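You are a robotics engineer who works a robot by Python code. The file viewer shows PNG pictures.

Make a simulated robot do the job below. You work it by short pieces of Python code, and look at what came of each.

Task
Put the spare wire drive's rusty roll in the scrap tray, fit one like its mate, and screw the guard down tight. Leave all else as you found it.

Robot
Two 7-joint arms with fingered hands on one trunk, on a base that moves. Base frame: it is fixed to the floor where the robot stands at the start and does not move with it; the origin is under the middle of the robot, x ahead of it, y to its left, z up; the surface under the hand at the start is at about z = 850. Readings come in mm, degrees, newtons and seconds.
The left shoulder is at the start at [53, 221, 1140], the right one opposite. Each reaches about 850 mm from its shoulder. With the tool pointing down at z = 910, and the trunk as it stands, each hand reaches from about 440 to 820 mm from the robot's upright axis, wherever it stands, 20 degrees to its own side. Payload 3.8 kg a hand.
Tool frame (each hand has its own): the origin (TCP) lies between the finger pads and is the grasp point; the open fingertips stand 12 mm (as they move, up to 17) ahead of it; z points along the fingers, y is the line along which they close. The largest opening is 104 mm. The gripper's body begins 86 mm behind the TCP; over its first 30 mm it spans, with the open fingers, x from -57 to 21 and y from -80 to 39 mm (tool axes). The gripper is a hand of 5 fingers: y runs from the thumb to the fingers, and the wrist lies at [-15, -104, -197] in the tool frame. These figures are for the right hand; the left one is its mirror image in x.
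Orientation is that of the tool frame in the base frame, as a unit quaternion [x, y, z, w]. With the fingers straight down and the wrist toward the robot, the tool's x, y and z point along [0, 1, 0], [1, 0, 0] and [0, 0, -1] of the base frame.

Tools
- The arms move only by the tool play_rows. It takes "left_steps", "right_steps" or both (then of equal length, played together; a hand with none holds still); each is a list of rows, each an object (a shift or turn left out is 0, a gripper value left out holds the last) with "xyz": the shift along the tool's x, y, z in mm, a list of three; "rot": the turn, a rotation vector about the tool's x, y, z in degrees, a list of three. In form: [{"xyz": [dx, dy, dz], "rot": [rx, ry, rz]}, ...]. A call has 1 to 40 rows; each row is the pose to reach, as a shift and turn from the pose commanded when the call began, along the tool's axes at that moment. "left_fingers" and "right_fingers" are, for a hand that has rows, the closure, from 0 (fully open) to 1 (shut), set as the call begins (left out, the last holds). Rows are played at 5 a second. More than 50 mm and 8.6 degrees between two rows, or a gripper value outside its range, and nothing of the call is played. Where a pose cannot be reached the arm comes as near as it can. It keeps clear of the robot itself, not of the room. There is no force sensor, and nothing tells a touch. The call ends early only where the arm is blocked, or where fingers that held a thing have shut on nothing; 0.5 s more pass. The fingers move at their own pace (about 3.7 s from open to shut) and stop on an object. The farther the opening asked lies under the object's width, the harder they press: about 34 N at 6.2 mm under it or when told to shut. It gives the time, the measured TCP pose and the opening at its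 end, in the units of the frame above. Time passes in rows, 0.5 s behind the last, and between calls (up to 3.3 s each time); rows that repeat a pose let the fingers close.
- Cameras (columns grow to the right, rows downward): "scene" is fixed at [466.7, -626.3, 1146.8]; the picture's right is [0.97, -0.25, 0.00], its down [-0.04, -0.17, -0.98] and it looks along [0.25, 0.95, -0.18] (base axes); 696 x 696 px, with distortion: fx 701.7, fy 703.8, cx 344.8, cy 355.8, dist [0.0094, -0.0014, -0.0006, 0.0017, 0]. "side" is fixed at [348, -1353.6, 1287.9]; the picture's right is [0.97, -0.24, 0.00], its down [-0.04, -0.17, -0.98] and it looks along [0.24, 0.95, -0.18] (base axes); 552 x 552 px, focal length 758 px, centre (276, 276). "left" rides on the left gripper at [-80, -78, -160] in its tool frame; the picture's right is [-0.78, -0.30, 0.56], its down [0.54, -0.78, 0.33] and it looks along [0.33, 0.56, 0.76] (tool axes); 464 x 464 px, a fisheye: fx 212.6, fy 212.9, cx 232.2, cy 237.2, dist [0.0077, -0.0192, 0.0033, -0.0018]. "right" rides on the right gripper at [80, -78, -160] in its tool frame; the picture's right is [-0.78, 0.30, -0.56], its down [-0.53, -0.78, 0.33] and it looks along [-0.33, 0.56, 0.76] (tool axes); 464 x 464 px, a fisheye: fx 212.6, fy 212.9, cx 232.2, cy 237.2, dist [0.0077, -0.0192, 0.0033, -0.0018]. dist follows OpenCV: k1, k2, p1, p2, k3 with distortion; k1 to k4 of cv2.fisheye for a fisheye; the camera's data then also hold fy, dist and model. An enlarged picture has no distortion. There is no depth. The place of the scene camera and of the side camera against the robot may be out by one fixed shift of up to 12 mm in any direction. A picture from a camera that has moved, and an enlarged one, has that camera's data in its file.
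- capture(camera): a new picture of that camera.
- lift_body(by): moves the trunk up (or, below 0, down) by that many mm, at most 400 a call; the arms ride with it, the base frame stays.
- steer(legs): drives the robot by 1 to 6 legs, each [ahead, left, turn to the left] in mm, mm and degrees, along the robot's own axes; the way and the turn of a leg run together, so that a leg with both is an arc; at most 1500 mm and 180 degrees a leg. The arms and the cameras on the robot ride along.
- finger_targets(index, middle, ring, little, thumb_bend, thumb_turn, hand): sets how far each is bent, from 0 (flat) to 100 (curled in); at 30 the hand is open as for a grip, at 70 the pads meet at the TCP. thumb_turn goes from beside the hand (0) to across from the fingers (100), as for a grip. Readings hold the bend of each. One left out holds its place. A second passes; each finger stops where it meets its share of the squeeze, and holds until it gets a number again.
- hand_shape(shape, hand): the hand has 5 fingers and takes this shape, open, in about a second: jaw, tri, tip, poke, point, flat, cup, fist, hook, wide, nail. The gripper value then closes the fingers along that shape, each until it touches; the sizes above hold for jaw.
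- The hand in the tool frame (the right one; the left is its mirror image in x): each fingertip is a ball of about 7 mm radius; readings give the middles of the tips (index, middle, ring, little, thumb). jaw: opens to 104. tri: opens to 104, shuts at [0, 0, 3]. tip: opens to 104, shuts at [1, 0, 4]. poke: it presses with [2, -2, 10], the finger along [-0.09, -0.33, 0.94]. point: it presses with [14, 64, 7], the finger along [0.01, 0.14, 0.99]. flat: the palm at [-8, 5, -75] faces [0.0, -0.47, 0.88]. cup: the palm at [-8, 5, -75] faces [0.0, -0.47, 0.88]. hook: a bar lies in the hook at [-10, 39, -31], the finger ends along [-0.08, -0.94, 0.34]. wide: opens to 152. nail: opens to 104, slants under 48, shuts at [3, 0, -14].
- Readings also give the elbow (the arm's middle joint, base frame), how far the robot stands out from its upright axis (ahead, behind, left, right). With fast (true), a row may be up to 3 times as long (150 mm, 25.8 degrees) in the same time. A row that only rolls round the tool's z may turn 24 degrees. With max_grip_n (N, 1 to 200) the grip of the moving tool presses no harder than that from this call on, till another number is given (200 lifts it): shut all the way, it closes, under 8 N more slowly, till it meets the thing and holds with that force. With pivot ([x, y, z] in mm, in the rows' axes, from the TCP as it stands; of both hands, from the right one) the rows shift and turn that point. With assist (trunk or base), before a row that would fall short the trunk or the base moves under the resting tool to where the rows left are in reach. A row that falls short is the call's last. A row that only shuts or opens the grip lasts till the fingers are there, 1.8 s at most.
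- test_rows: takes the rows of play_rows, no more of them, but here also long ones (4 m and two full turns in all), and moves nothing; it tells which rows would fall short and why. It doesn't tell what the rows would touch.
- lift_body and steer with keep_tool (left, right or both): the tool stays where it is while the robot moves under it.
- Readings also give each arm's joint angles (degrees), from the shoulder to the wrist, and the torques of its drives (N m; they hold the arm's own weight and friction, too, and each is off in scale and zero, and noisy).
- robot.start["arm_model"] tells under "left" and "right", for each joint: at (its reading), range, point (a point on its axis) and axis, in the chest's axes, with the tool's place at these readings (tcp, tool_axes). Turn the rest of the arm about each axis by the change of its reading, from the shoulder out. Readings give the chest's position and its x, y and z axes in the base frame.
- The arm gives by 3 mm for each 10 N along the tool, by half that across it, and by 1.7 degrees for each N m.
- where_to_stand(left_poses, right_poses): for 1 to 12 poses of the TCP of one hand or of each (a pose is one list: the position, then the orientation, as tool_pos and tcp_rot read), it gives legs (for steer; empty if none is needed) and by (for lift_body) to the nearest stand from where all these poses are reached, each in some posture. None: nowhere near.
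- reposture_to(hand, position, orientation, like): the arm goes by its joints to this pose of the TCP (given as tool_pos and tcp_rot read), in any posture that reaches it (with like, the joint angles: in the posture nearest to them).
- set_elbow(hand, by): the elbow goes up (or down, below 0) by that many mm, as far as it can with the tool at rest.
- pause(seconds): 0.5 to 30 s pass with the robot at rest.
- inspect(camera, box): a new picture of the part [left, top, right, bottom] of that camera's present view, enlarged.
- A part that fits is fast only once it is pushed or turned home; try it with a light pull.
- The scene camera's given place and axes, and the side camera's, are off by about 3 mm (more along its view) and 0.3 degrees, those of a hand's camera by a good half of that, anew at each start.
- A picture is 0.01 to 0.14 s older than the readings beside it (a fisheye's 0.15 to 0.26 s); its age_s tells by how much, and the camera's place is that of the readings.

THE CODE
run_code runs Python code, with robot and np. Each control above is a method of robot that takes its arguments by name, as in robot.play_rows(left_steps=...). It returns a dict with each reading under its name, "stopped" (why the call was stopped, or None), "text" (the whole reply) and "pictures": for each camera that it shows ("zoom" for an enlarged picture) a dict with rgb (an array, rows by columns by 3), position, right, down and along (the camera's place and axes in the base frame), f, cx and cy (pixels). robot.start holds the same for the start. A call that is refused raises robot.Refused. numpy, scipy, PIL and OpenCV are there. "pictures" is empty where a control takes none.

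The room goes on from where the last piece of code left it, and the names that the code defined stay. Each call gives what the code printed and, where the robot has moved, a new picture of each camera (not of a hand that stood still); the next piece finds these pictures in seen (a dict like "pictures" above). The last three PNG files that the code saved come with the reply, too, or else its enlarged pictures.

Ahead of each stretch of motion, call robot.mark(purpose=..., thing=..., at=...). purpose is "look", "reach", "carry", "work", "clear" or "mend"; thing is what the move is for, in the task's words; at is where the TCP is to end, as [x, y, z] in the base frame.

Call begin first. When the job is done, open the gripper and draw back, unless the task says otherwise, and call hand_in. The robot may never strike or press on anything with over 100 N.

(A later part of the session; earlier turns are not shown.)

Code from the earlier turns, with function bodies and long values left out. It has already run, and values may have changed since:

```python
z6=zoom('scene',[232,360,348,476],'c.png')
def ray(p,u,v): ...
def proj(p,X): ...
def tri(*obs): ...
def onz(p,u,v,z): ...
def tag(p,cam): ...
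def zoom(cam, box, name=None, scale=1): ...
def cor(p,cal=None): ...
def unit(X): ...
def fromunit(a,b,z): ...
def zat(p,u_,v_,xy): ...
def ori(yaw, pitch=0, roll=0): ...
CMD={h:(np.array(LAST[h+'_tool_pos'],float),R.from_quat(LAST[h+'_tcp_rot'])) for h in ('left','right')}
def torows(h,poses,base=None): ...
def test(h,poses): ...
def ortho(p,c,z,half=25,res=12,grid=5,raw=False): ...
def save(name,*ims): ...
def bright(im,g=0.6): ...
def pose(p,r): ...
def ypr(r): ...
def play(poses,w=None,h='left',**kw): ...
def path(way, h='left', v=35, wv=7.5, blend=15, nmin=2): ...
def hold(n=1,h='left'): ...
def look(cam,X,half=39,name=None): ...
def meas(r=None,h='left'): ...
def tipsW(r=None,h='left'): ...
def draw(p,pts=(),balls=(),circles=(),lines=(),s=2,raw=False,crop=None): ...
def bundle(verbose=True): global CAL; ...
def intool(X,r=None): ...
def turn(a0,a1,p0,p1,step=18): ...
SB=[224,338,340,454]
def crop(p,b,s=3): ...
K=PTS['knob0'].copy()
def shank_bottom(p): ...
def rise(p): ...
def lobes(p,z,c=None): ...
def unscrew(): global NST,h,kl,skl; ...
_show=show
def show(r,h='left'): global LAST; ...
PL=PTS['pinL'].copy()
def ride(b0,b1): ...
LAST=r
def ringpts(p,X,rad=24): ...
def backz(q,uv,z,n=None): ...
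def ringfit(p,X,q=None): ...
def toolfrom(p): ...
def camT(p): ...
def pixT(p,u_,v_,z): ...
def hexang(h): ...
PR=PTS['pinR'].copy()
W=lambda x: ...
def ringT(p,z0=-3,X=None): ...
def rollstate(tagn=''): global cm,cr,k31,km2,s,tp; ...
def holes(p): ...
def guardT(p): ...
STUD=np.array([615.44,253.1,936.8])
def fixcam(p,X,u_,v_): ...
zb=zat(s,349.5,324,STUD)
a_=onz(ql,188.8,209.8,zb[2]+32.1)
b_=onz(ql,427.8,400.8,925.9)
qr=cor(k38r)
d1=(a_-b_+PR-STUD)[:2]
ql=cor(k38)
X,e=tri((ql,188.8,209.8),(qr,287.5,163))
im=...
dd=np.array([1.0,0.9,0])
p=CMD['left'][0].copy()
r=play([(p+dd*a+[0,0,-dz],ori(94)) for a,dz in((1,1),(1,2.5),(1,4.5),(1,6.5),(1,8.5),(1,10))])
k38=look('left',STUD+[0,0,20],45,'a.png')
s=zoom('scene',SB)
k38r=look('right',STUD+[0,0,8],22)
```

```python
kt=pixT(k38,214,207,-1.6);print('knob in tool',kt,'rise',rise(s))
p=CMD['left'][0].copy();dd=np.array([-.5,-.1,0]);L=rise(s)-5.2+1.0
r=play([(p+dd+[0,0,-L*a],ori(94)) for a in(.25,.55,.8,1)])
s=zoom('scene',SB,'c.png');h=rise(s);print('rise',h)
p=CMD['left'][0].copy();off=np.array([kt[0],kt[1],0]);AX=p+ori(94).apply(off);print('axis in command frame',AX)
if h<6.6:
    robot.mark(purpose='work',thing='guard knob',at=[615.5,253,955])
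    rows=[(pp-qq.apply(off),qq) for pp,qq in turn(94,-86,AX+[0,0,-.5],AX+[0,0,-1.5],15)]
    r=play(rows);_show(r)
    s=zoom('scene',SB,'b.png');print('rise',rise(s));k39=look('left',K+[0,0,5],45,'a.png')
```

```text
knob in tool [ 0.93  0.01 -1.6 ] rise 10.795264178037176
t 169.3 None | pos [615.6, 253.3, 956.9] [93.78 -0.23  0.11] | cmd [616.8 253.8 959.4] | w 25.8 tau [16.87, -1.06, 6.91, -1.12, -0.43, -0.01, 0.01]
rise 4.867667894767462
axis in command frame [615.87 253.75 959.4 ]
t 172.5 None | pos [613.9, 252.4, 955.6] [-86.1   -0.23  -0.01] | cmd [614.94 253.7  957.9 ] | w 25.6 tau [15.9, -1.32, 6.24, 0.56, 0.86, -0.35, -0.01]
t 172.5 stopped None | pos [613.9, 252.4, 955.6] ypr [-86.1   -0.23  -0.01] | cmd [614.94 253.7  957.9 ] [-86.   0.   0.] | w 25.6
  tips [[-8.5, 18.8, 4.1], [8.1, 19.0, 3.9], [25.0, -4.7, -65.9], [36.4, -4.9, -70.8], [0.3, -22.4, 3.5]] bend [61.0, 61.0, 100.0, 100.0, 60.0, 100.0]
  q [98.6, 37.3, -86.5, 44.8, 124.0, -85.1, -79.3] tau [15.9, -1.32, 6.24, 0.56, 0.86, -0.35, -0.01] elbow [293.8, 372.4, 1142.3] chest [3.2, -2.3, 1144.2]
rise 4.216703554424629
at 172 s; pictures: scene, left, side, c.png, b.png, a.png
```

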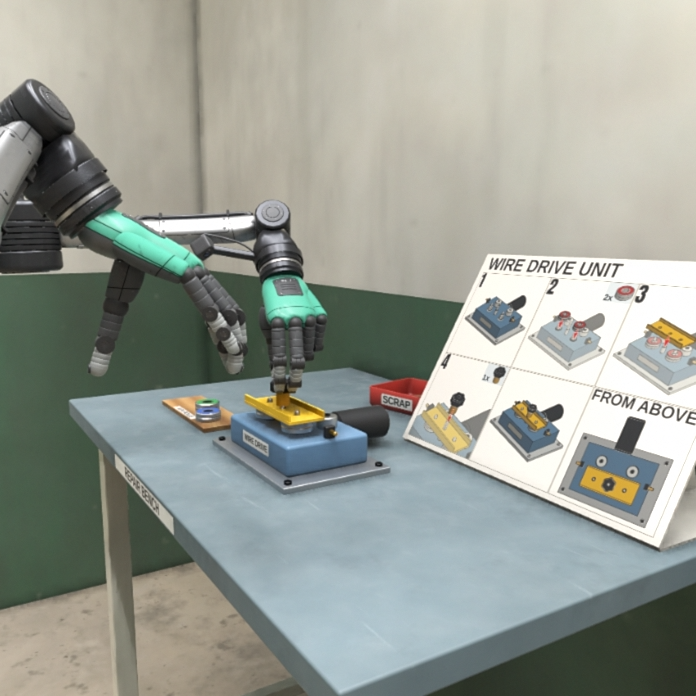

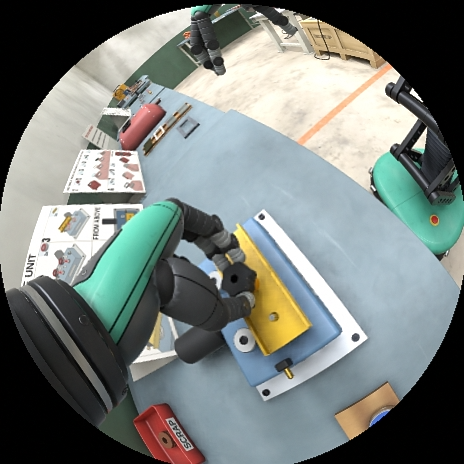

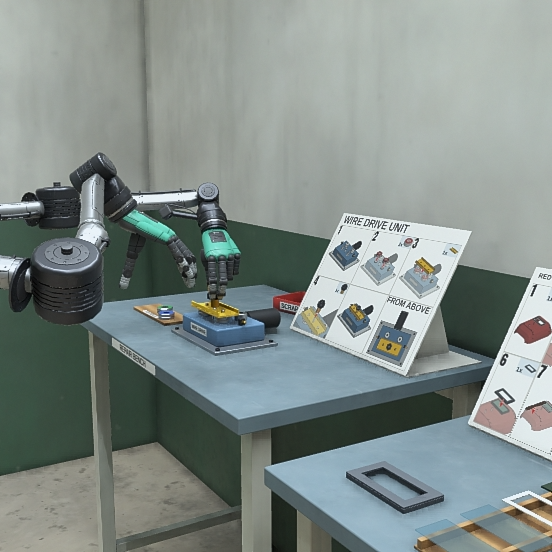

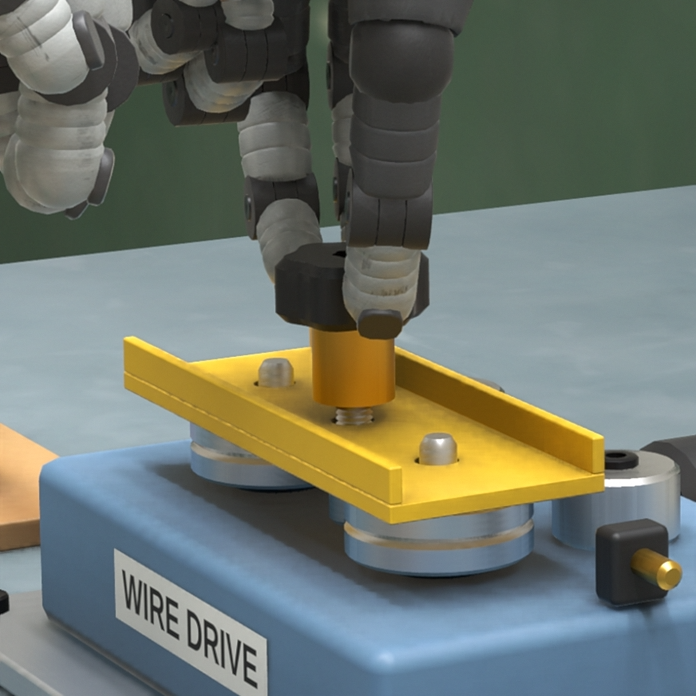

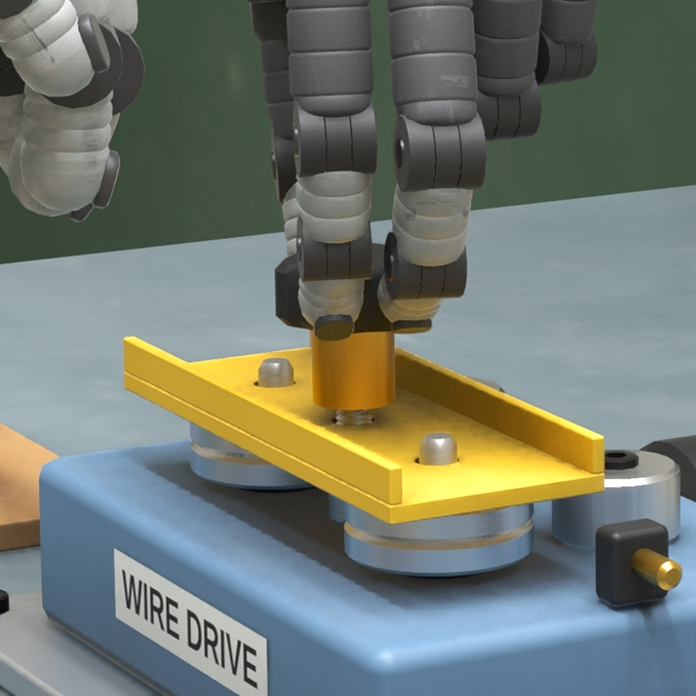

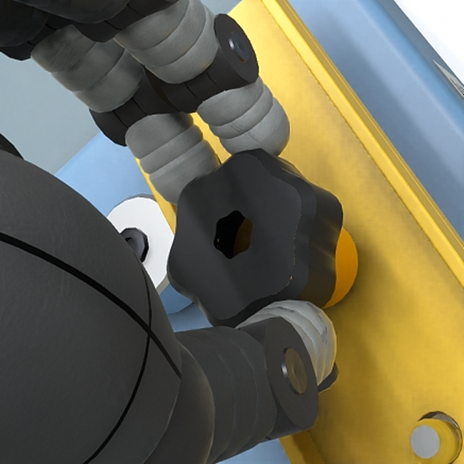

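```python
G2=np.array([616.4,253.6,953.3]);NS=1
def windback():
    global h
    play(hold(1),w=43)
    h=rise(zoom('scene',SB)); ph,cc,cost=lobes(look('left',K,45),K[2]+h)
    a0=90+((ph+45)%60-45) if cost<3 else 94
    play(turn(ypr(CMD['left'][1])[0],a0,CMD['left'][0],G2+[0,0,h],21))
    print('  lobe',ph,cost,'a0',a0,'height',h)
    return a0
def screw():
    global NS,skl
    robot.mark(purpose='work',thing='guard knob',at=[615.5,253,950+rise(zoom('scene',SB))-.7])
    a0=windback()
    play(hold(1),w=0,max_grip_n=12)
    play(turn(a0,-87,CMD['left'][0],G2+[0,0,h-1.0],19))
    skl=zoom('scene',SB,'b.png');h2=rise(skl);NS+=1
    print('stroke',NS,'rise',h2)
    return h-h2
for i in range(3):
    d=screw()
    if not 0.45<d<1.0: break
k39=look('left',K,45,'a.png')
```

```text
t 174.2 None | pos [613.8, 252.1, 955.4] [-85.87   0.12  -0.22] | cmd [614.94 253.7  957.9 ] | w 41.8 tau [17.12, 0.17, 6.73, 0.12, 0.65, 0.19, 0.01]
t 176.9 None | pos [615.6, 253.3, 953.6] [91.6  -0.12  0.34] | cmd [616.4  253.6  957.52] | w 42.0 tau [17.24, -0.73, 6.24, -1.59, -0.7, -0.3, -0.03]
  lobe 1.740988814910672 0.5035141348757851 a0 91.74098881491068 height 4.2180937546731245
t 178.4 None | pos [616.3, 251.7, 954.0] [91.49 -0.23  0.34] | cmd [616.4  253.6  957.52] | w 25.0 tau [17.62, 0.24, 5.97, -2.25, -0.94, -0.65, 0.01]
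t 181.2 None | pos [614.6, 254.4, 952.3] [-86.79  -0.1   -0.35] | cmd [616.4  253.6  956.52] | w 23.2 tau [20.24, -1.81, 8.14, 0.68, 1.41, 0.6, -0.06]
stroke 2 rise 3.5717938426451843
t 182.7 None | pos [615.7, 252.3, 954.4] [-87.14   0.01  -0.57] | cmd [616.4  253.6  956.52] | w 43.0 tau [17.14, 0.26, 6.44, 0.18, 0.68, 0.17, 0.0]
t 185.3 None | pos [615.6, 251.8, 954.3] [96.65 -0.15  0.57] | cmd [616.4  253.6  956.81] | w 43.0 tau [17.37, -0.69, 5.64, -2.27, -0.65, -0.49, -0.06]
  lobe 6.588999746542292 1.0590806998868438 a0 96.5889997465423 height 3.512235230084805
t 186.8 None | pos [615.5, 253.2, 954.5] [96.42 -0.03  0.57] | cmd [616.4  253.6  956.81] | w 24.9 tau [17.59, -2.08, 6.67, -1.3, -0.2, -0.1, -0.04]
t 189.6 None | pos [615.2, 251.9, 954.1] [-86.91  -0.11  -0.23] | cmd [616.4  253.6  955.81] | w 24.6 tau [16.84, -0.83, 6.1, 0.01, 0.81, 0.13, 0.02]
stroke 3 rise 2.9078590618123825
t 191.1 None | pos [615.2, 252.0, 953.8] [-86.91   0.24  -0.34] | cmd [616.4  253.6  955.81] | w 41.9 tau [17.37, -0.18, 6.47, 0.06, 0.67, 0.16, 0.01]
t 193.8 None | pos [616.6, 254.0, 954.1] [98.83 -0.25  0.33] | cmd [616.4  253.6  956.19] | w 41.9 tau [17.21, -0.88, 5.77, -2.35, -0.58, -0.49, -0.04]
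  lobe 8.689104799801498 1.2841205159505353 a0 98.6891047998015 height 2.889438406284804
t 195.3 None | pos [616.7, 254.2, 953.9] [98.6  -0.14  0.33] | cmd [616.4  253.6  956.19] | w 23.7 tau [18.16, -1.19, 5.87, -2.08, -0.52, -0.42, -0.09]
t 198.1 None | pos [617.1, 252.2, 953.2] [-87.02  -0.57  -0.01] | cmd [616.4  253.6  955.19] | w 25.1 tau [18.34, -1.74, 7.87, 0.23, 1.21, 0.6, -0.09]
stroke 4 rise 2.092007080060243
at 198 s; pictures: scene, left, side, b.png, a.png
```

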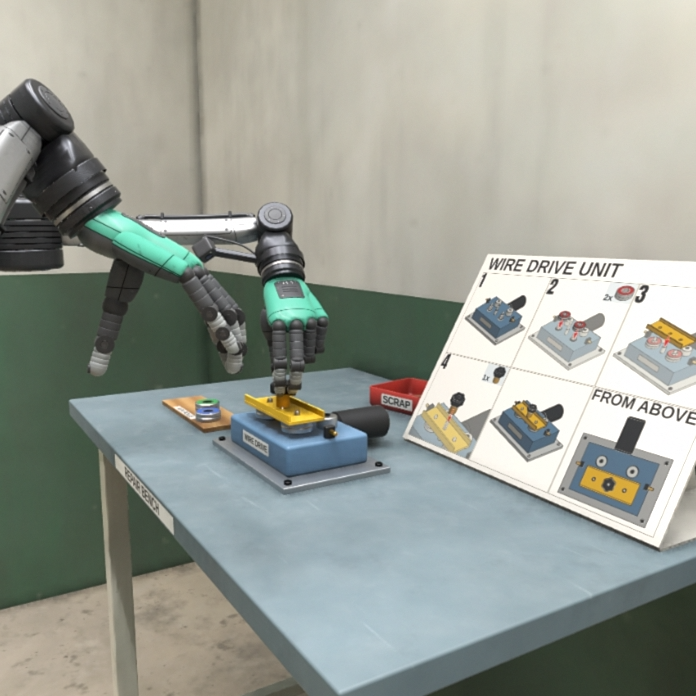

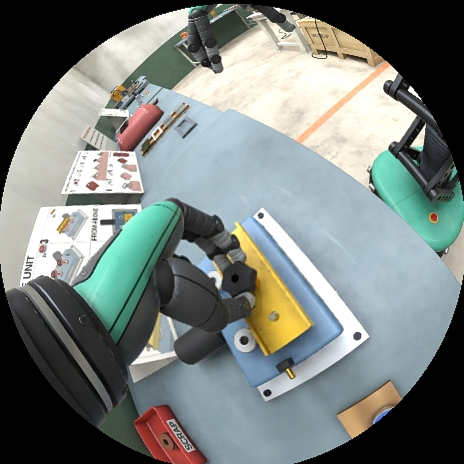

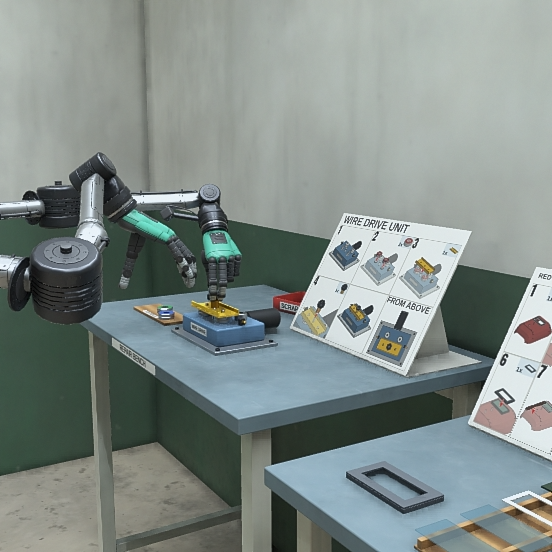

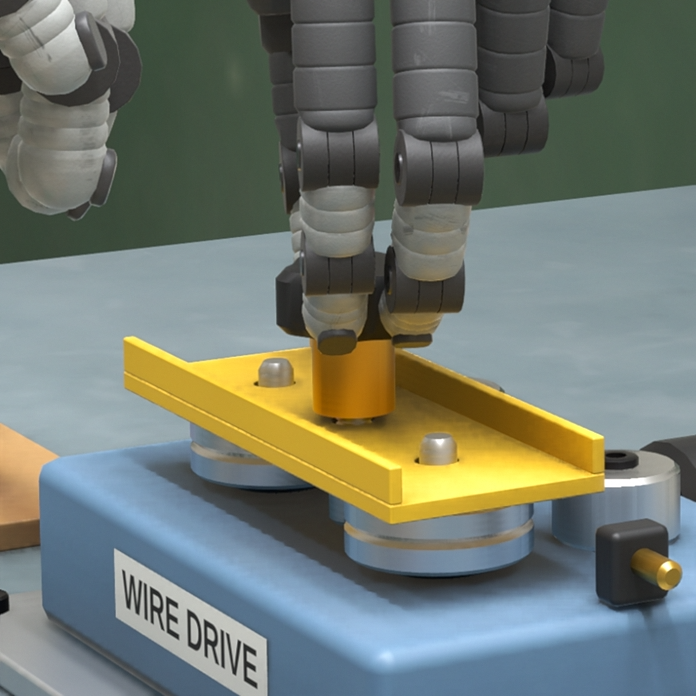

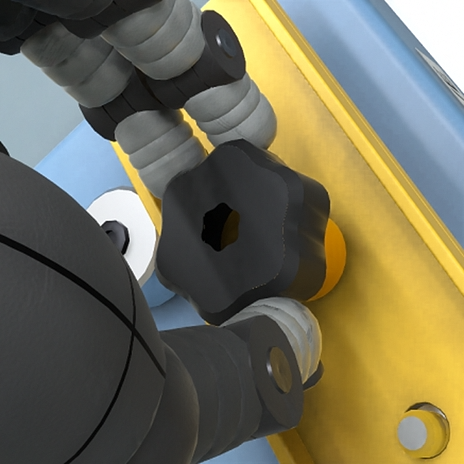

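```python
G2=np.array([616.2,253.9,952.8])
for i in range(3):
    d=screw()
    print('lobe in grip',lobes(look('left',K,45),K[2]+rise(skl)))
    if not 0.35<d<1.0: break
k39=look('left',K,45,'a.png')
```

```text
t 199.6 None | pos [616.5, 251.2, 953.6] [-87.02  -0.11  -0.23] | cmd [616.4  253.6  955.19] | w 42.4 tau [17.16, 0.18, 6.55, 0.03, 0.66, 0.17, 0.0]
t 202.3 None | pos [617.0, 252.5, 953.2] [95.96 -0.11 -0.12] | cmd [616.2  253.9  954.86] | w 42.3 tau [17.22, 0.03, 5.9, -2.01, -0.59, -0.4, -0.02]
  lobe 5.66671372434687 1.2057803120013528 a0 95.66671372434686 height 2.0638785747792583
t 203.8 None | pos [617.5, 253.3, 950.8] [95.84 -0.11 -0.01] | cmd [616.2  253.9  954.86] | w 26.1 tau [17.66, -0.44, 5.89, -2.49, -0.64, -0.68, -0.03]
t 206.6 None | pos [616.6, 253.6, 950.7] [-87.02   0.     0.  ] | cmd [616.2  253.9  953.86] | w 25.7 tau [17.83, -0.75, 7.42, -0.58, 0.78, 0.54, -0.09]
stroke 5 rise 1.3722637744814854
lobe in grip (np.float64(1.141986105826387), array([1.32, 1.17]), np.float64(1.3398009451789394))
t 208.3 None | pos [615.1, 252.7, 950.5] [-86.91   0.12  -0.34] | cmd [616.2  253.9  953.86] | w 41.8 tau [17.13, -0.11, 6.44, -0.41, 0.65, 0.14, -0.01]
t 211.0 None | pos [615.4, 253.8, 953.0] [91.15 -0.    0.11] | cmd [616.2  253.9  954.15] | w 41.8 tau [16.81, -1.08, 6.18, -2.82, -0.59, -0.46, -0.05]
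  lobe 1.1667186883239111 0.6535509793552362 a0 91.16671868832391 height 1.3477923663587699
t 212.5 None | pos [615.2, 253.8, 952.8] [90.8  -0.12  0.23] | cmd [616.2  253.9  954.15] | w 24.0 tau [17.66, -0.88, 6.09, -2.79, -0.75, -0.36, 0.0]
t 215.4 None | pos [616.0, 253.0, 949.4] [-87.02  -0.22  -0.23] | cmd [616.2  253.9  953.15] | w 24.0 tau [17.31, -0.63, 5.94, 0.11, 0.65, -0.33, 0.1]
stroke 6 rise 0.7673424265621791
lobe in grip (np.float64(5.995366078588603), array([1.13, 1.42]), np.float64(0.9318284888345771))
t 217.1 None | pos [615.5, 253.4, 949.7] [-86.91   0.01  -0.23] | cmd [616.2  253.9  953.15] | w 42.3 tau [17.19, -0.72, 6.38, -0.38, 0.67, 0.16, 0.01]
t 219.9 None | pos [615.1, 252.6, 950.7] [95.84 -0.02  0.46] | cmd [616.2 253.9 953.6] | w 42.3 tau [17.29, -0.96, 5.53, -2.36, -0.65, -0.4, -0.02]
  lobe 5.822517491947941 1.0044228835400673 a0 95.82251749194793 height 0.7960415017958379
t 221.4 None | pos [615.4, 251.8, 951.2] [95.84 -0.14  0.45] | cmd [616.2 253.9 953.6] | w 25.2 tau [18.3, -1.71, 6.42, -2.16, -0.42, -0.07, 0.0]
t 224.2 None | pos [616.3, 252.1, 950.7] [-86.91  -0.23  -0.12] | cmd [616.2 253.9 952.6] | w 25.2 tau [16.16, -1.64, 5.9, 0.38, 0.91, -0.7, 0.08]
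stroke 7 rise 0.23388646601513494
lobe in grip (np.float64(3.6007772470551345), array([0.34, 1.96]), np.float64(1.66507676235901))
at 224 s; pictures: scene, side, b.png, a.png
```

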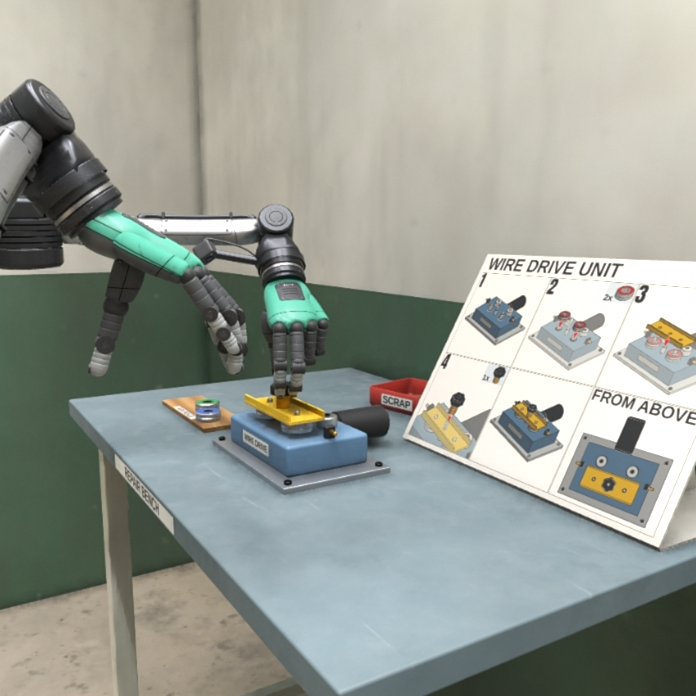

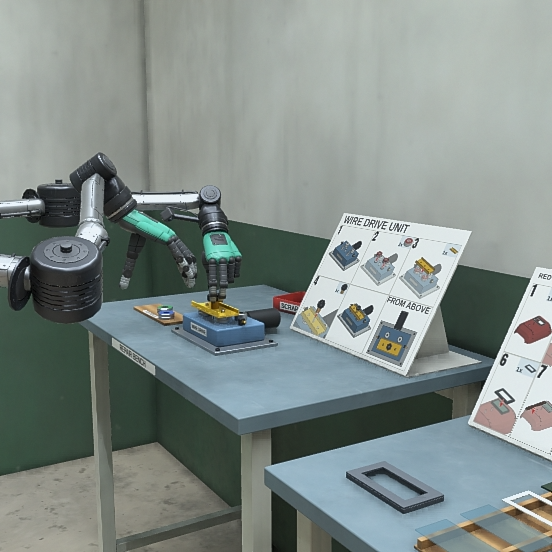

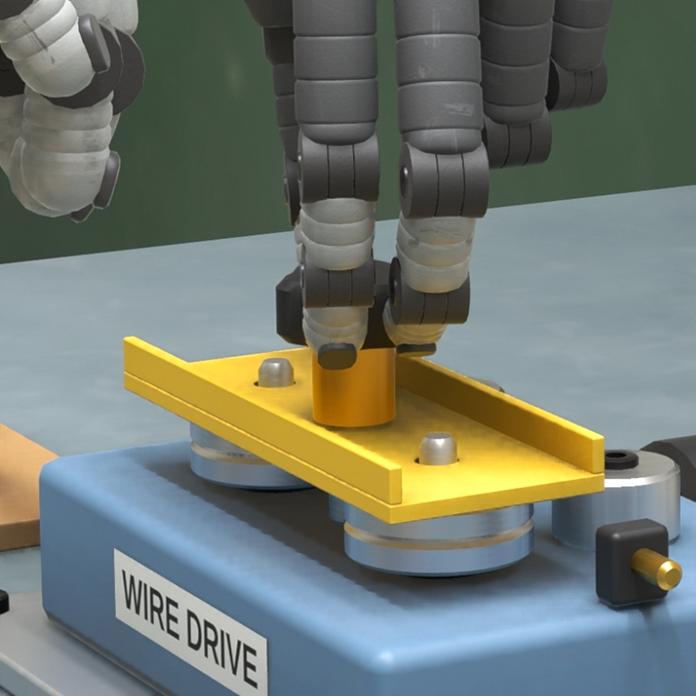

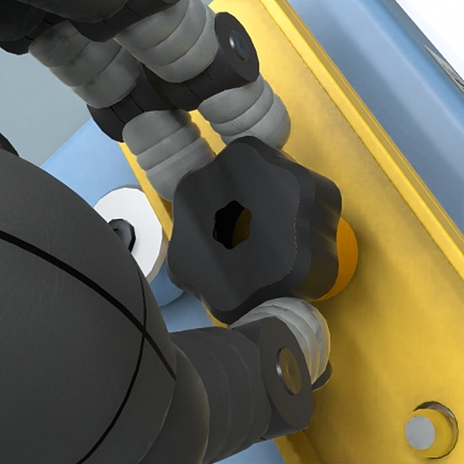

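```python
robot.mark(purpose='work',thing='guard knob',at=[615.5,253,949.5])
G2=np.array([616.3,254.1,952.0])
a0=windback();tau_free=np.array(LAST['left_joint torques'])
r=play(hold(1),w=0,max_grip_n=22);_show(r)
def kstate():
    global k39,skl
    k39=look('left',K,45,'a.png');skl=zoom('scene',SB,'b.png');ph,cc,cost=lobes(k39,K[2]);y=ypr(toolfrom(k39)[1])[0]
    lag=(ph+30-y+30)%60-30
    print('hand yaw %.1f lobe %.1f lag %.1f cost %.1f rise %.2f'%(y,ph,lag,cost,rise(skl)));return lag
l0=kstate()
r=play(turn(a0,-45,CMD['left'][0],G2+[0,0,-.3],15));_show(r)
l1=kstate()
```

```text
t 225.7 None | pos [615.5, 252.1, 950.1] [-87.02  -0.22  -0.23] | cmd [616.2 253.9 952.6] | w 43.1 tau [17.39, 0.04, 6.41, -0.31, 0.65, 0.13, -0.01]
t 228.4 None | pos [615.0, 253.1, 949.2] [94.47 -0.12  0.22] | cmd [616.3  254.1  952.27] | w 43.5 tau [17.43, -0.25, 5.74, -2.42, -0.67, -0.39, -0.03]
  lobe 4.53609704327755 1.3800174012778559 a0 94.53609704327755 height 0.2673651731278688
t 230.1 None | pos [614.8, 251.1, 950.2] [94.47 -0.12  0.22] | cmd [616.3  254.1  952.27] | w 24.2 tau [17.94, -0.18, 5.92, -2.89, -0.69, -0.29, 0.04]
t 230.1 stopped None | pos [614.8, 251.1, 950.2] ypr [94.47 -0.12  0.22] | cmd [616.3  254.1  952.27] [94.54  0.    0.  ] | w 24.2
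  tips [[-8.3, 19.4, 3.5], [8.0, 20.0, 4.0], [25.4, -6.3, -61.4], [35.8, -8.4, -67.1], [1.3, -19.5, 3.1]] bend [60.0, 60.0, 99.0, 100.0, 62.0, 100.0]
  q [113.2, 20.1, -117.9, 57.7, 84.6, -101.6, 126.0] tau [17.94, -0.18, 5.92, -2.89, -0.69, -0.29, 0.04] elbow [319.3, 293.8, 1200.2] chest [2.7, -1.9, 1145.6]
hand yaw 94.5 lobe 4.0 lag -0.5 cost 0.6 rise 0.40
t 233.0 None | pos [614.9, 254.9, 950.7] [-44.97  -0.24   0.27] | cmd [616.3 254.1 951.7] | w 23.0 tau [14.99, -2.49, 10.09, -1.21, 0.42, 1.59, -0.05]
t 233.0 stopped None | pos [614.9, 254.9, 950.7] ypr [-44.97  -0.24   0.27] | cmd [616.3 254.1 951.7] [-45.   0.   0.] | w 23.0
  tips [[-8.3, 19.4, 3.5], [9.2, 19.0, 3.1], [25.2, -4.7, -64.3], [36.8, -5.7, -69.9], [0.1, -19.8, 4.0]] bend [60.0, 61.0, 100.0, 100.0, 60.0, 100.0]
  q [110.4, 53.2, -106.2, 77.1, 115.1, -51.2, -29.0] tau [14.99, -2.49, 10.09, -1.21, 0.42, 1.59, -0.05] elbow [237.6, 436.8, 1172.3] chest [2.8, -1.1, 1145.1]
hand yaw -44.8 lobe -11.5 lag 3.3 cost 0.9 rise 0.02
at 233 s; pictures: scene, left, side, a.png, b.png
```

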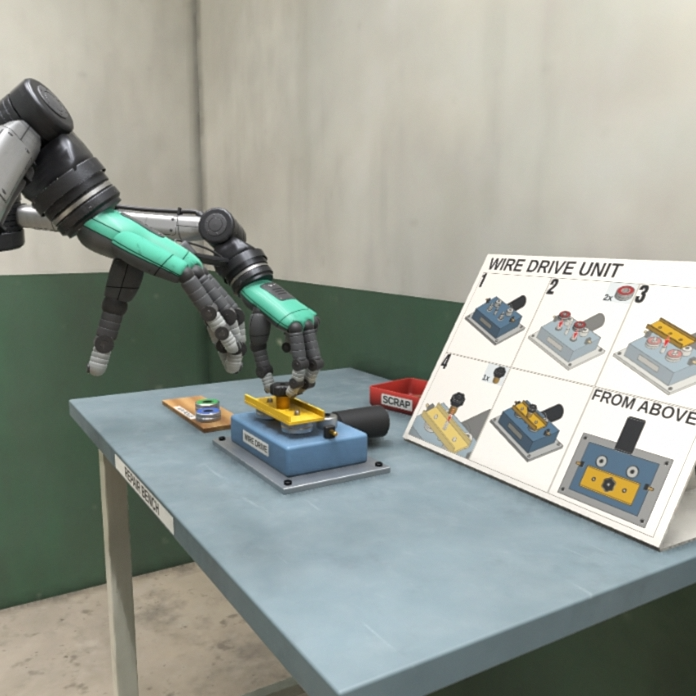

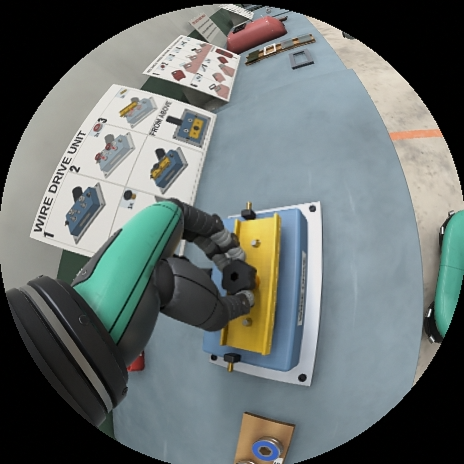

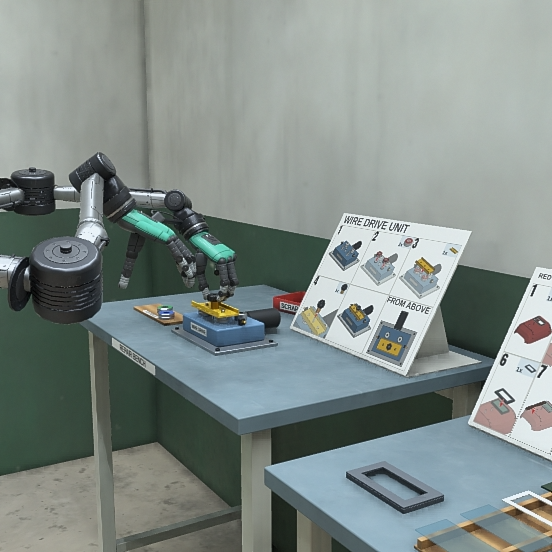

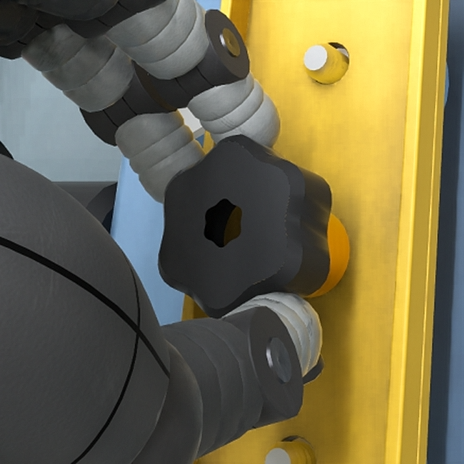

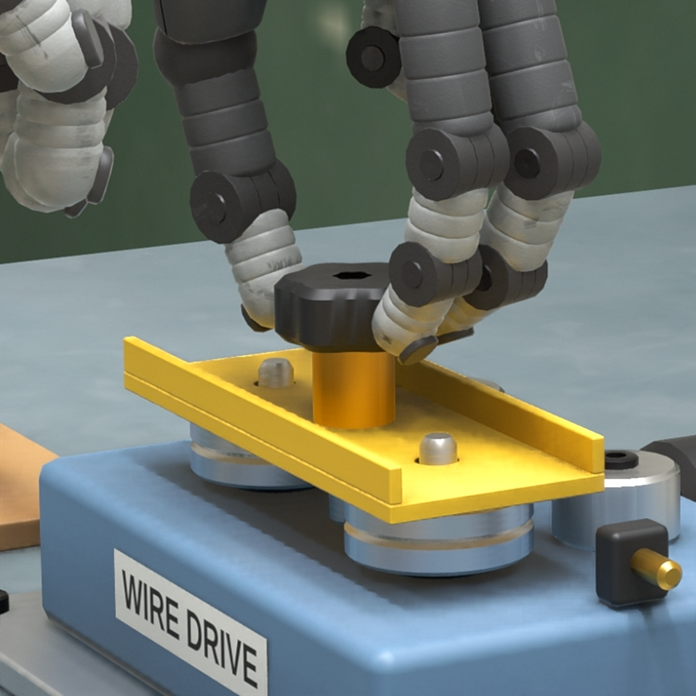

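```python
print(LAST.get("left joints allow a turn about the tool's z of"))
r=play(turn(-45,-90,CMD['left'][0],G2+[0,-.5,-.4],9),w=0,max_grip_n=30);_show(r)
l2=kstate();print(LAST.get("left joints allow a turn about the tool's z of"))
save('c.png',bright(ortho(k39,K,K[2])))
```

```text
[50.0, -160.0]
t 234.6 None | pos [615.0, 254.6, 950.6] [-89.54   0.11   0.  ] | cmd [616.3 253.6 951.6] | w 20.6 tau [16.77, -2.02, 6.48, 0.5, 1.25, 0.2, 0.01]
t 234.6 stopped None | pos [615.0, 254.6, 950.6] ypr [-89.54   0.11   0.  ] | cmd [616.3 253.6 951.6] [-90.   0.   0.] | w 20.6
  tips [[-9.8, 19.4, 4.0], [10.6, 18.2, 4.5], [25.2, -4.7, -64.3], [36.8, -5.7, -69.9], [-1.5, -19.6, 2.9]] bend [61.0, 62.0, 100.0, 100.0, 61.0, 100.0]
  q [100.9, 33.9, -94.6, 39.0, 130.6, -86.4, -85.9] tau [16.77, -2.02, 6.48, 0.5, 1.25, 0.2, 0.01] elbow [300.9, 354.8, 1149.5] chest [1.2, -1.3, 1146.3]
hand yaw -89.6 lobe 5.5 lag 5.1 cost 1.6 rise 0.03
[10.0, -210.0]
at 235 s; pictures: scene, left, side, a.png, b.png, c.png
```

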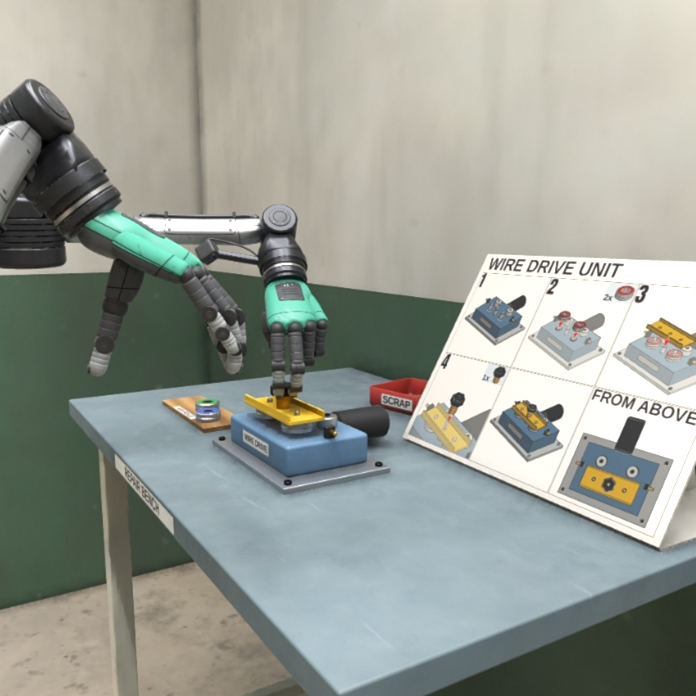

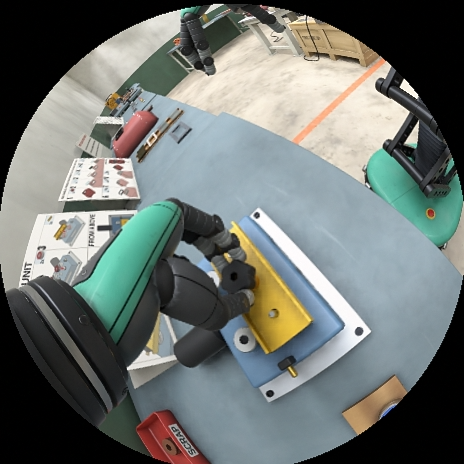

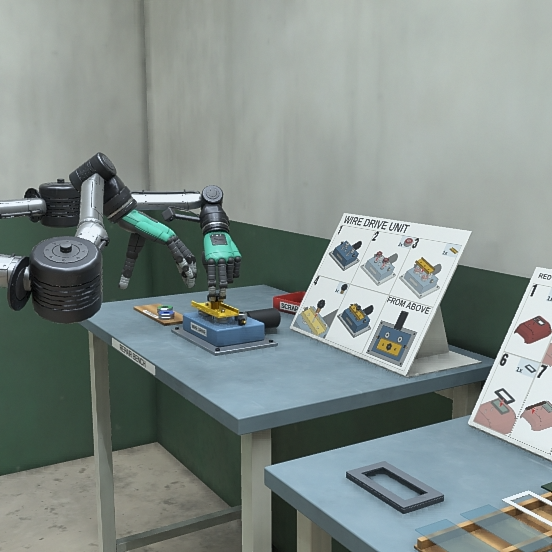

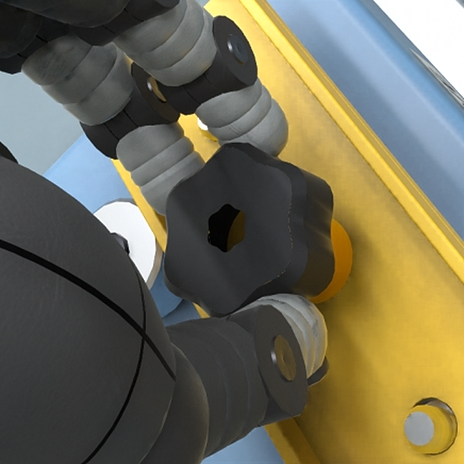

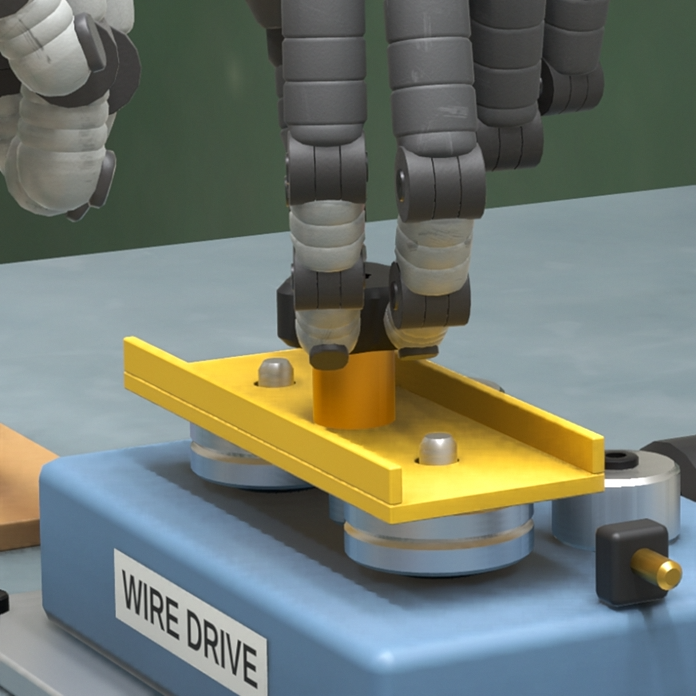

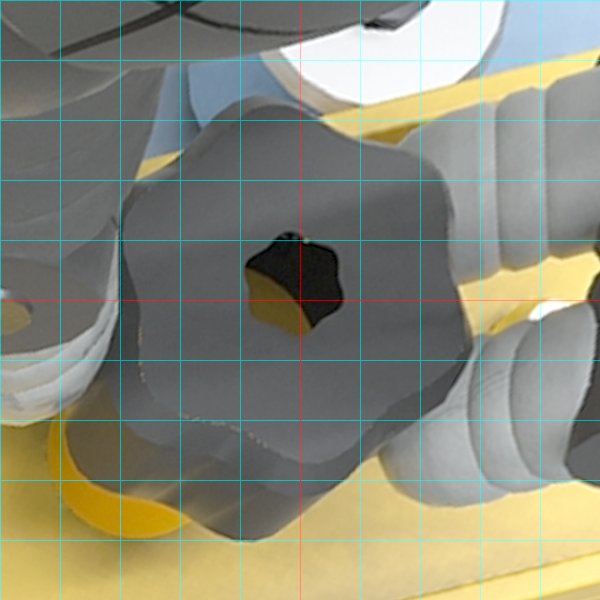

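```python
robot.mark(purpose='work',thing='guard knob',at=[615.5,253,949.5])
play(hold(1),w=43);kstate();ph,_,cost=lobes(k39,K[2])
a0=30+ph;G2=np.array([616.5,253.6,951.3])
play(turn(-90,a0,CMD['left'][0],G2,20));tau_free=np.array(LAST['left_joint torques'])
r=play(hold(1),w=0,max_grip_n=30);_show(r);l0=kstate()
a=a0
for i in range(4):
    r=play(turn(a,a-20,G2,G2,8));a-=20;_show(r)
    l=kstate()
    if (l-l0)%60>11 and (l-l0)%60<50: break
```

```text
t 236.1 None | pos [614.9, 253.3, 949.4] [-90.23   0.11  -0.11] | cmd [616.3 253.6 951.6] | w 43.3 tau [17.62, 0.08, 6.08, -0.55, 0.67, 0.07, 0.01]
hand yaw -90.2 lobe 7.1 lag 7.3 cost 1.6 rise 0.02
t 238.5 None | pos [614.8, 253.1, 948.9] [37.18 -0.05  0.15] | cmd [616.5 253.6 951.3] | w 43.3 tau [14.73, -2.54, 7.8, -2.79, -0.76, 0.14, -0.04]
t 240.0 None | pos [615.5, 251.8, 947.6] [37.18 -0.1   0.31] | cmd [616.5 253.6 951.3] | w 22.9 tau [14.81, -2.3, 7.96, -2.51, -0.57, -0.29, -0.08]
t 240.0 stopped None | pos [615.5, 251.8, 947.6] ypr [37.18 -0.1   0.31] | cmd [616.5 253.6 951.3] [37.08  0.    0.  ] | w 22.9
  tips [[-9.0, 18.3, 3.3], [9.4, 19.1, 3.7], [25.3, -6.6, -60.0], [35.9, -8.5, -65.8], [-1.3, -20.0, 1.7]] bend [61.0, 61.0, 98.0, 99.0, 59.0, 100.0]
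  q [123.3, 40.4, -123.2, 89.8, 70.6, -70.9, 90.4] tau [14.81, -2.3, 7.96, -2.51, -0.57, -0.29, -0.08] elbow [266.4, 389.0, 1225.2] chest [3.4, -2.1, 1145.6]
hand yaw 37.2 lobe 6.5 lag -0.7 cost 0.4 rise 0.04
t 241.5 None | pos [615.5, 252.0, 947.9] [16.93  0.27  0.37] | cmd [616.5 253.6 951.3] | w 21.4 tau [15.1, -1.36, 8.53, -3.01, -0.83, -0.18, -0.07]
t 241.5 stopped None | pos [615.5, 252.0, 947.9] ypr [16.93  0.27  0.37] | cmd [616.5 253.6 951.3] [17.08  0.    0.  ] | w 21.4
  tips [[-9.0, 18.3, 3.3], [9.4, 19.1, 3.7], [24.7, -4.9, -66.2], [37.3, -5.1, -70.6], [-0.5, -20.4, 2.7]] bend [62.0, 61.0, 100.0, 100.0, 59.0, 100.0]
  q [123.4, 47.1, -122.4, 93.0, 70.8, -59.1, 70.1] tau [15.1, -1.36, 8.53, -3.01, -0.83, -0.18, -0.07] elbow [246.2, 416.0, 1218.7] chest [3.1, -3.0, 1145.4]
hand yaw 17.0 lobe -12.6 lag 0.4 cost 0.7 rise -0.03
t 242.9 None | pos [615.0, 251.8, 947.8] [-2.59  0.17  0.32] | cmd [616.5 253.6 951.3] | w 20.8 tau [14.55, -1.73, 9.46, -2.88, -0.87, 0.7, -0.18]
t 242.9 stopped None | pos [615.0, 251.8, 947.8] ypr [-2.59  0.17  0.32] | cmd [616.5 253.6 951.3] [-2.92  0.    0.  ] | w 20.8
  tips [[-10.0, 16.9, 4.7], [7.7, 19.9, 3.6], [24.7, -4.9, -66.2], [37.3, -5.1, -70.6], [-0.5, -20.4, 2.7]] bend [62.0, 61.0, 100.0, 100.0, 59.0, 100.0]
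  q [122.8, 51.7, -121.4, 92.3, 79.0, -48.6, 44.3] tau [14.55, -1.73, 9.46, -2.88, -0.87, 0.7, -0.18] elbow [230.4, 432.9, 1209.7] chest [1.8, -1.8, 1146.4]
hand yaw -2.7 lobe 27.4 lag 0.0 cost 0.7 rise -0.06
t 244.2 None | pos [615.7, 253.8, 947.4] [-22.68   0.41  -0.  ] | cmd [616.5 253.6 951.3] | w 20.6 tau [14.2, -2.27, 9.68, -2.27, -0.26, 1.13, -0.17]
t 244.2 stopped None | pos [615.7, 253.8, 947.4] ypr [-22.68   0.41  -0.  ] | cmd [616.5 253.6 951.3] [-22.92   0.     0.  ] | w 20.6
  tips [[-8.5, 18.1, 4.2], [7.8, 18.0, 3.6], [24.7, -4.9, -66.2], [37.3, -5.1, -70.6], [-4.8, -21.0, 3.4]] bend [62.0, 62.0, 100.0, 100.0, 59.0, 99.0]
  q [117.4, 54.3, -115.1, 86.8, 95.9, -44.9, 9.2] tau [14.2, -2.27, 9.68, -2.27, -0.26, 1.13, -0.17] elbow [226.3, 438.8, 1190.2] chest [1.5, -1.6, 1146.5]
hand yaw -22.7 lobe 14.9 lag 7.7 cost 4.8 rise -0.06
t 245.6 None | pos [616.7, 254.8, 947.4] [-42.56   0.05  -0.1 ] | cmd [616.5 253.6 951.3] | w 20.5 tau [14.93, -4.12, 9.99, -0.19, 0.72, 0.86, -0.22]
t 245.6 stopped None | pos [616.7, 254.8, 947.4] ypr [-42.56   0.05  -0.1 ] | cmd [616.5 253.6 951.3] [-42.92   0.     0.  ] | w 20.5
  tips [[-10.8, 18.1, 3.6], [9.1, 15.9, 3.6], [24.7, -4.9, -66.2], [37.3, -5.1, -70.6], [-1.9, -21.3, 3.3]] bend [62.0, 63.0, 100.0, 100.0, 59.0, 100.0]
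  q [110.9, 53.1, -107.3, 77.4, 114.1, -50.3, -25.8] tau [14.93, -4.12, 9.99, -0.19, 0.72, 0.86, -0.22] elbow [236.2, 436.3, 1172.4] chest [2.7, -1.1, 1145.6]
hand yaw -42.5 lobe 4.8 lag 17.3 cost 1.5 rise -0.11
at 246 s; pictures: scene, left, side, a.png, b.png
```

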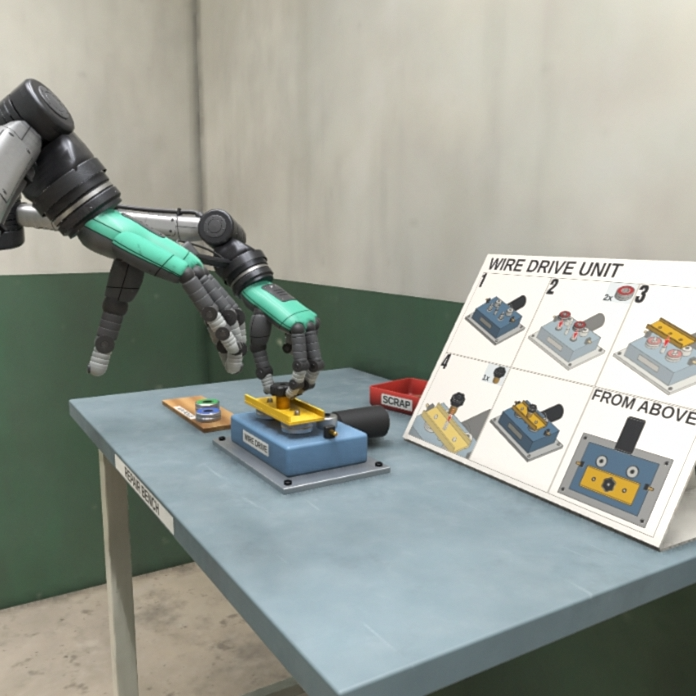

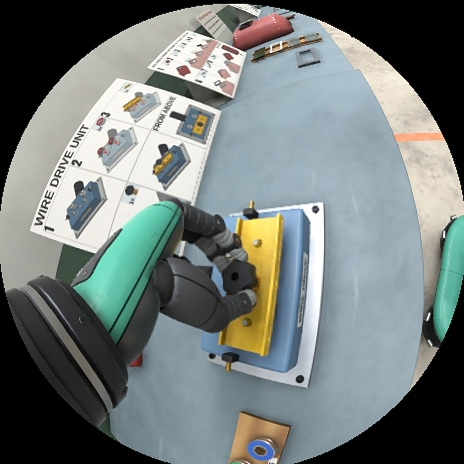

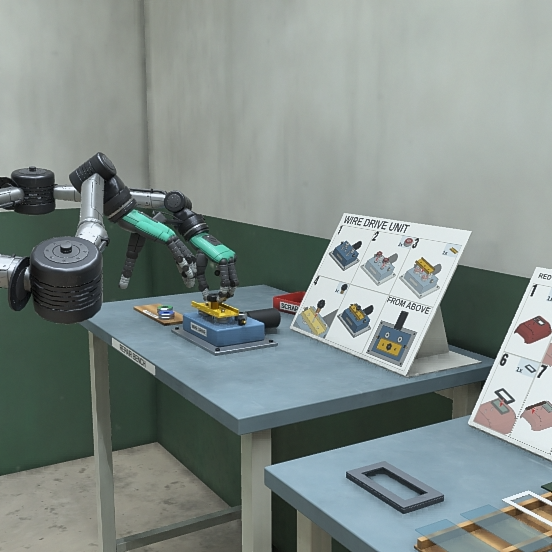

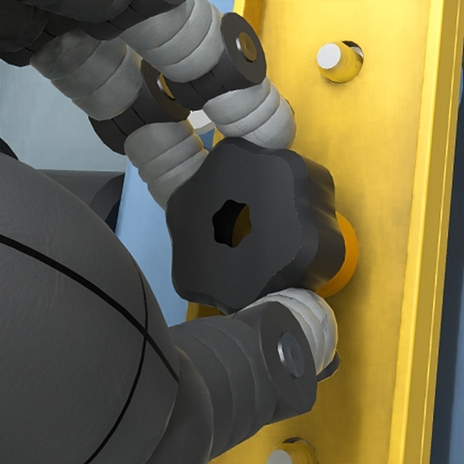

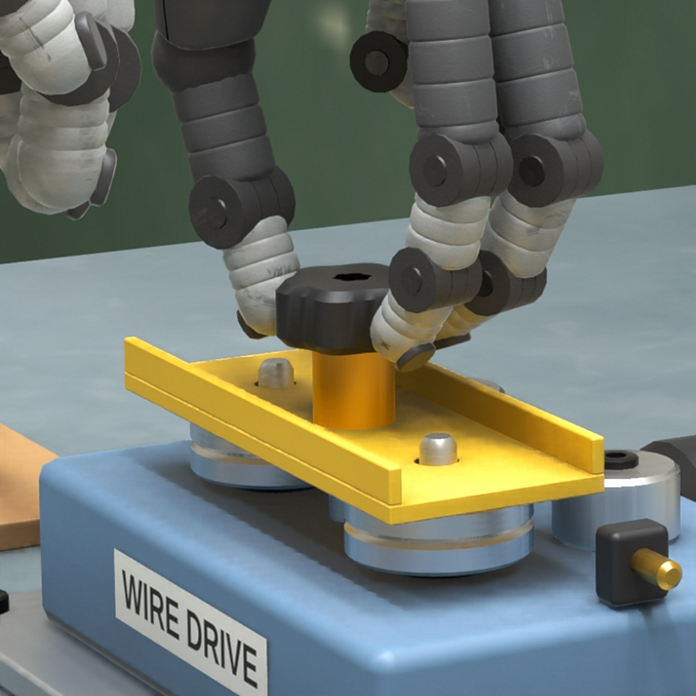

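```python
r=play(turn(a,a-20,G2,G2,7),w=0,max_grip_n=200);a-=20;_show(r)
l=kstate()
save('c.png',bright(crop(z6,(220,110,400,320),3),.7),bright(crop(skl,(268,242,448,452),3),.7))
```

```text
t 247.0 None | pos [616.5, 254.7, 947.4] [-61.87   0.06  -0.22] | cmd [616.5 253.6 951.3] | w 20.3 tau [16.81, -3.1, 9.17, 0.47, 0.97, 0.13, -0.27]
t 247.0 stopped None | pos [616.5, 254.7, 947.4] ypr [-61.87   0.06  -0.22] | cmd [616.5 253.6 951.3] [-62.92   0.     0.  ] | w 20.3
  tips [[-10.1, 18.2, 3.9], [10.4, 16.0, 2.6], [24.7, -4.9, -66.2], [37.3, -5.1, -70.6], [-2.8, -20.3, 1.8]] bend [61.0, 64.0, 100.0, 100.0, 59.0, 100.0]
  q [106.0, 47.9, -101.9, 64.8, 126.6, -62.2, -54.0] tau [16.81, -3.1, 9.17, 0.47, 0.97, 0.13, -0.27] elbow [257.7, 415.5, 1164.2] chest [2.5, -2.4, 1144.9]
hand yaw -61.8 lobe -7.4 lag 24.5 cost 1.4 rise -0.12
at 247 s; pictures: scene, left, side, a.png, b.png, c.png
```

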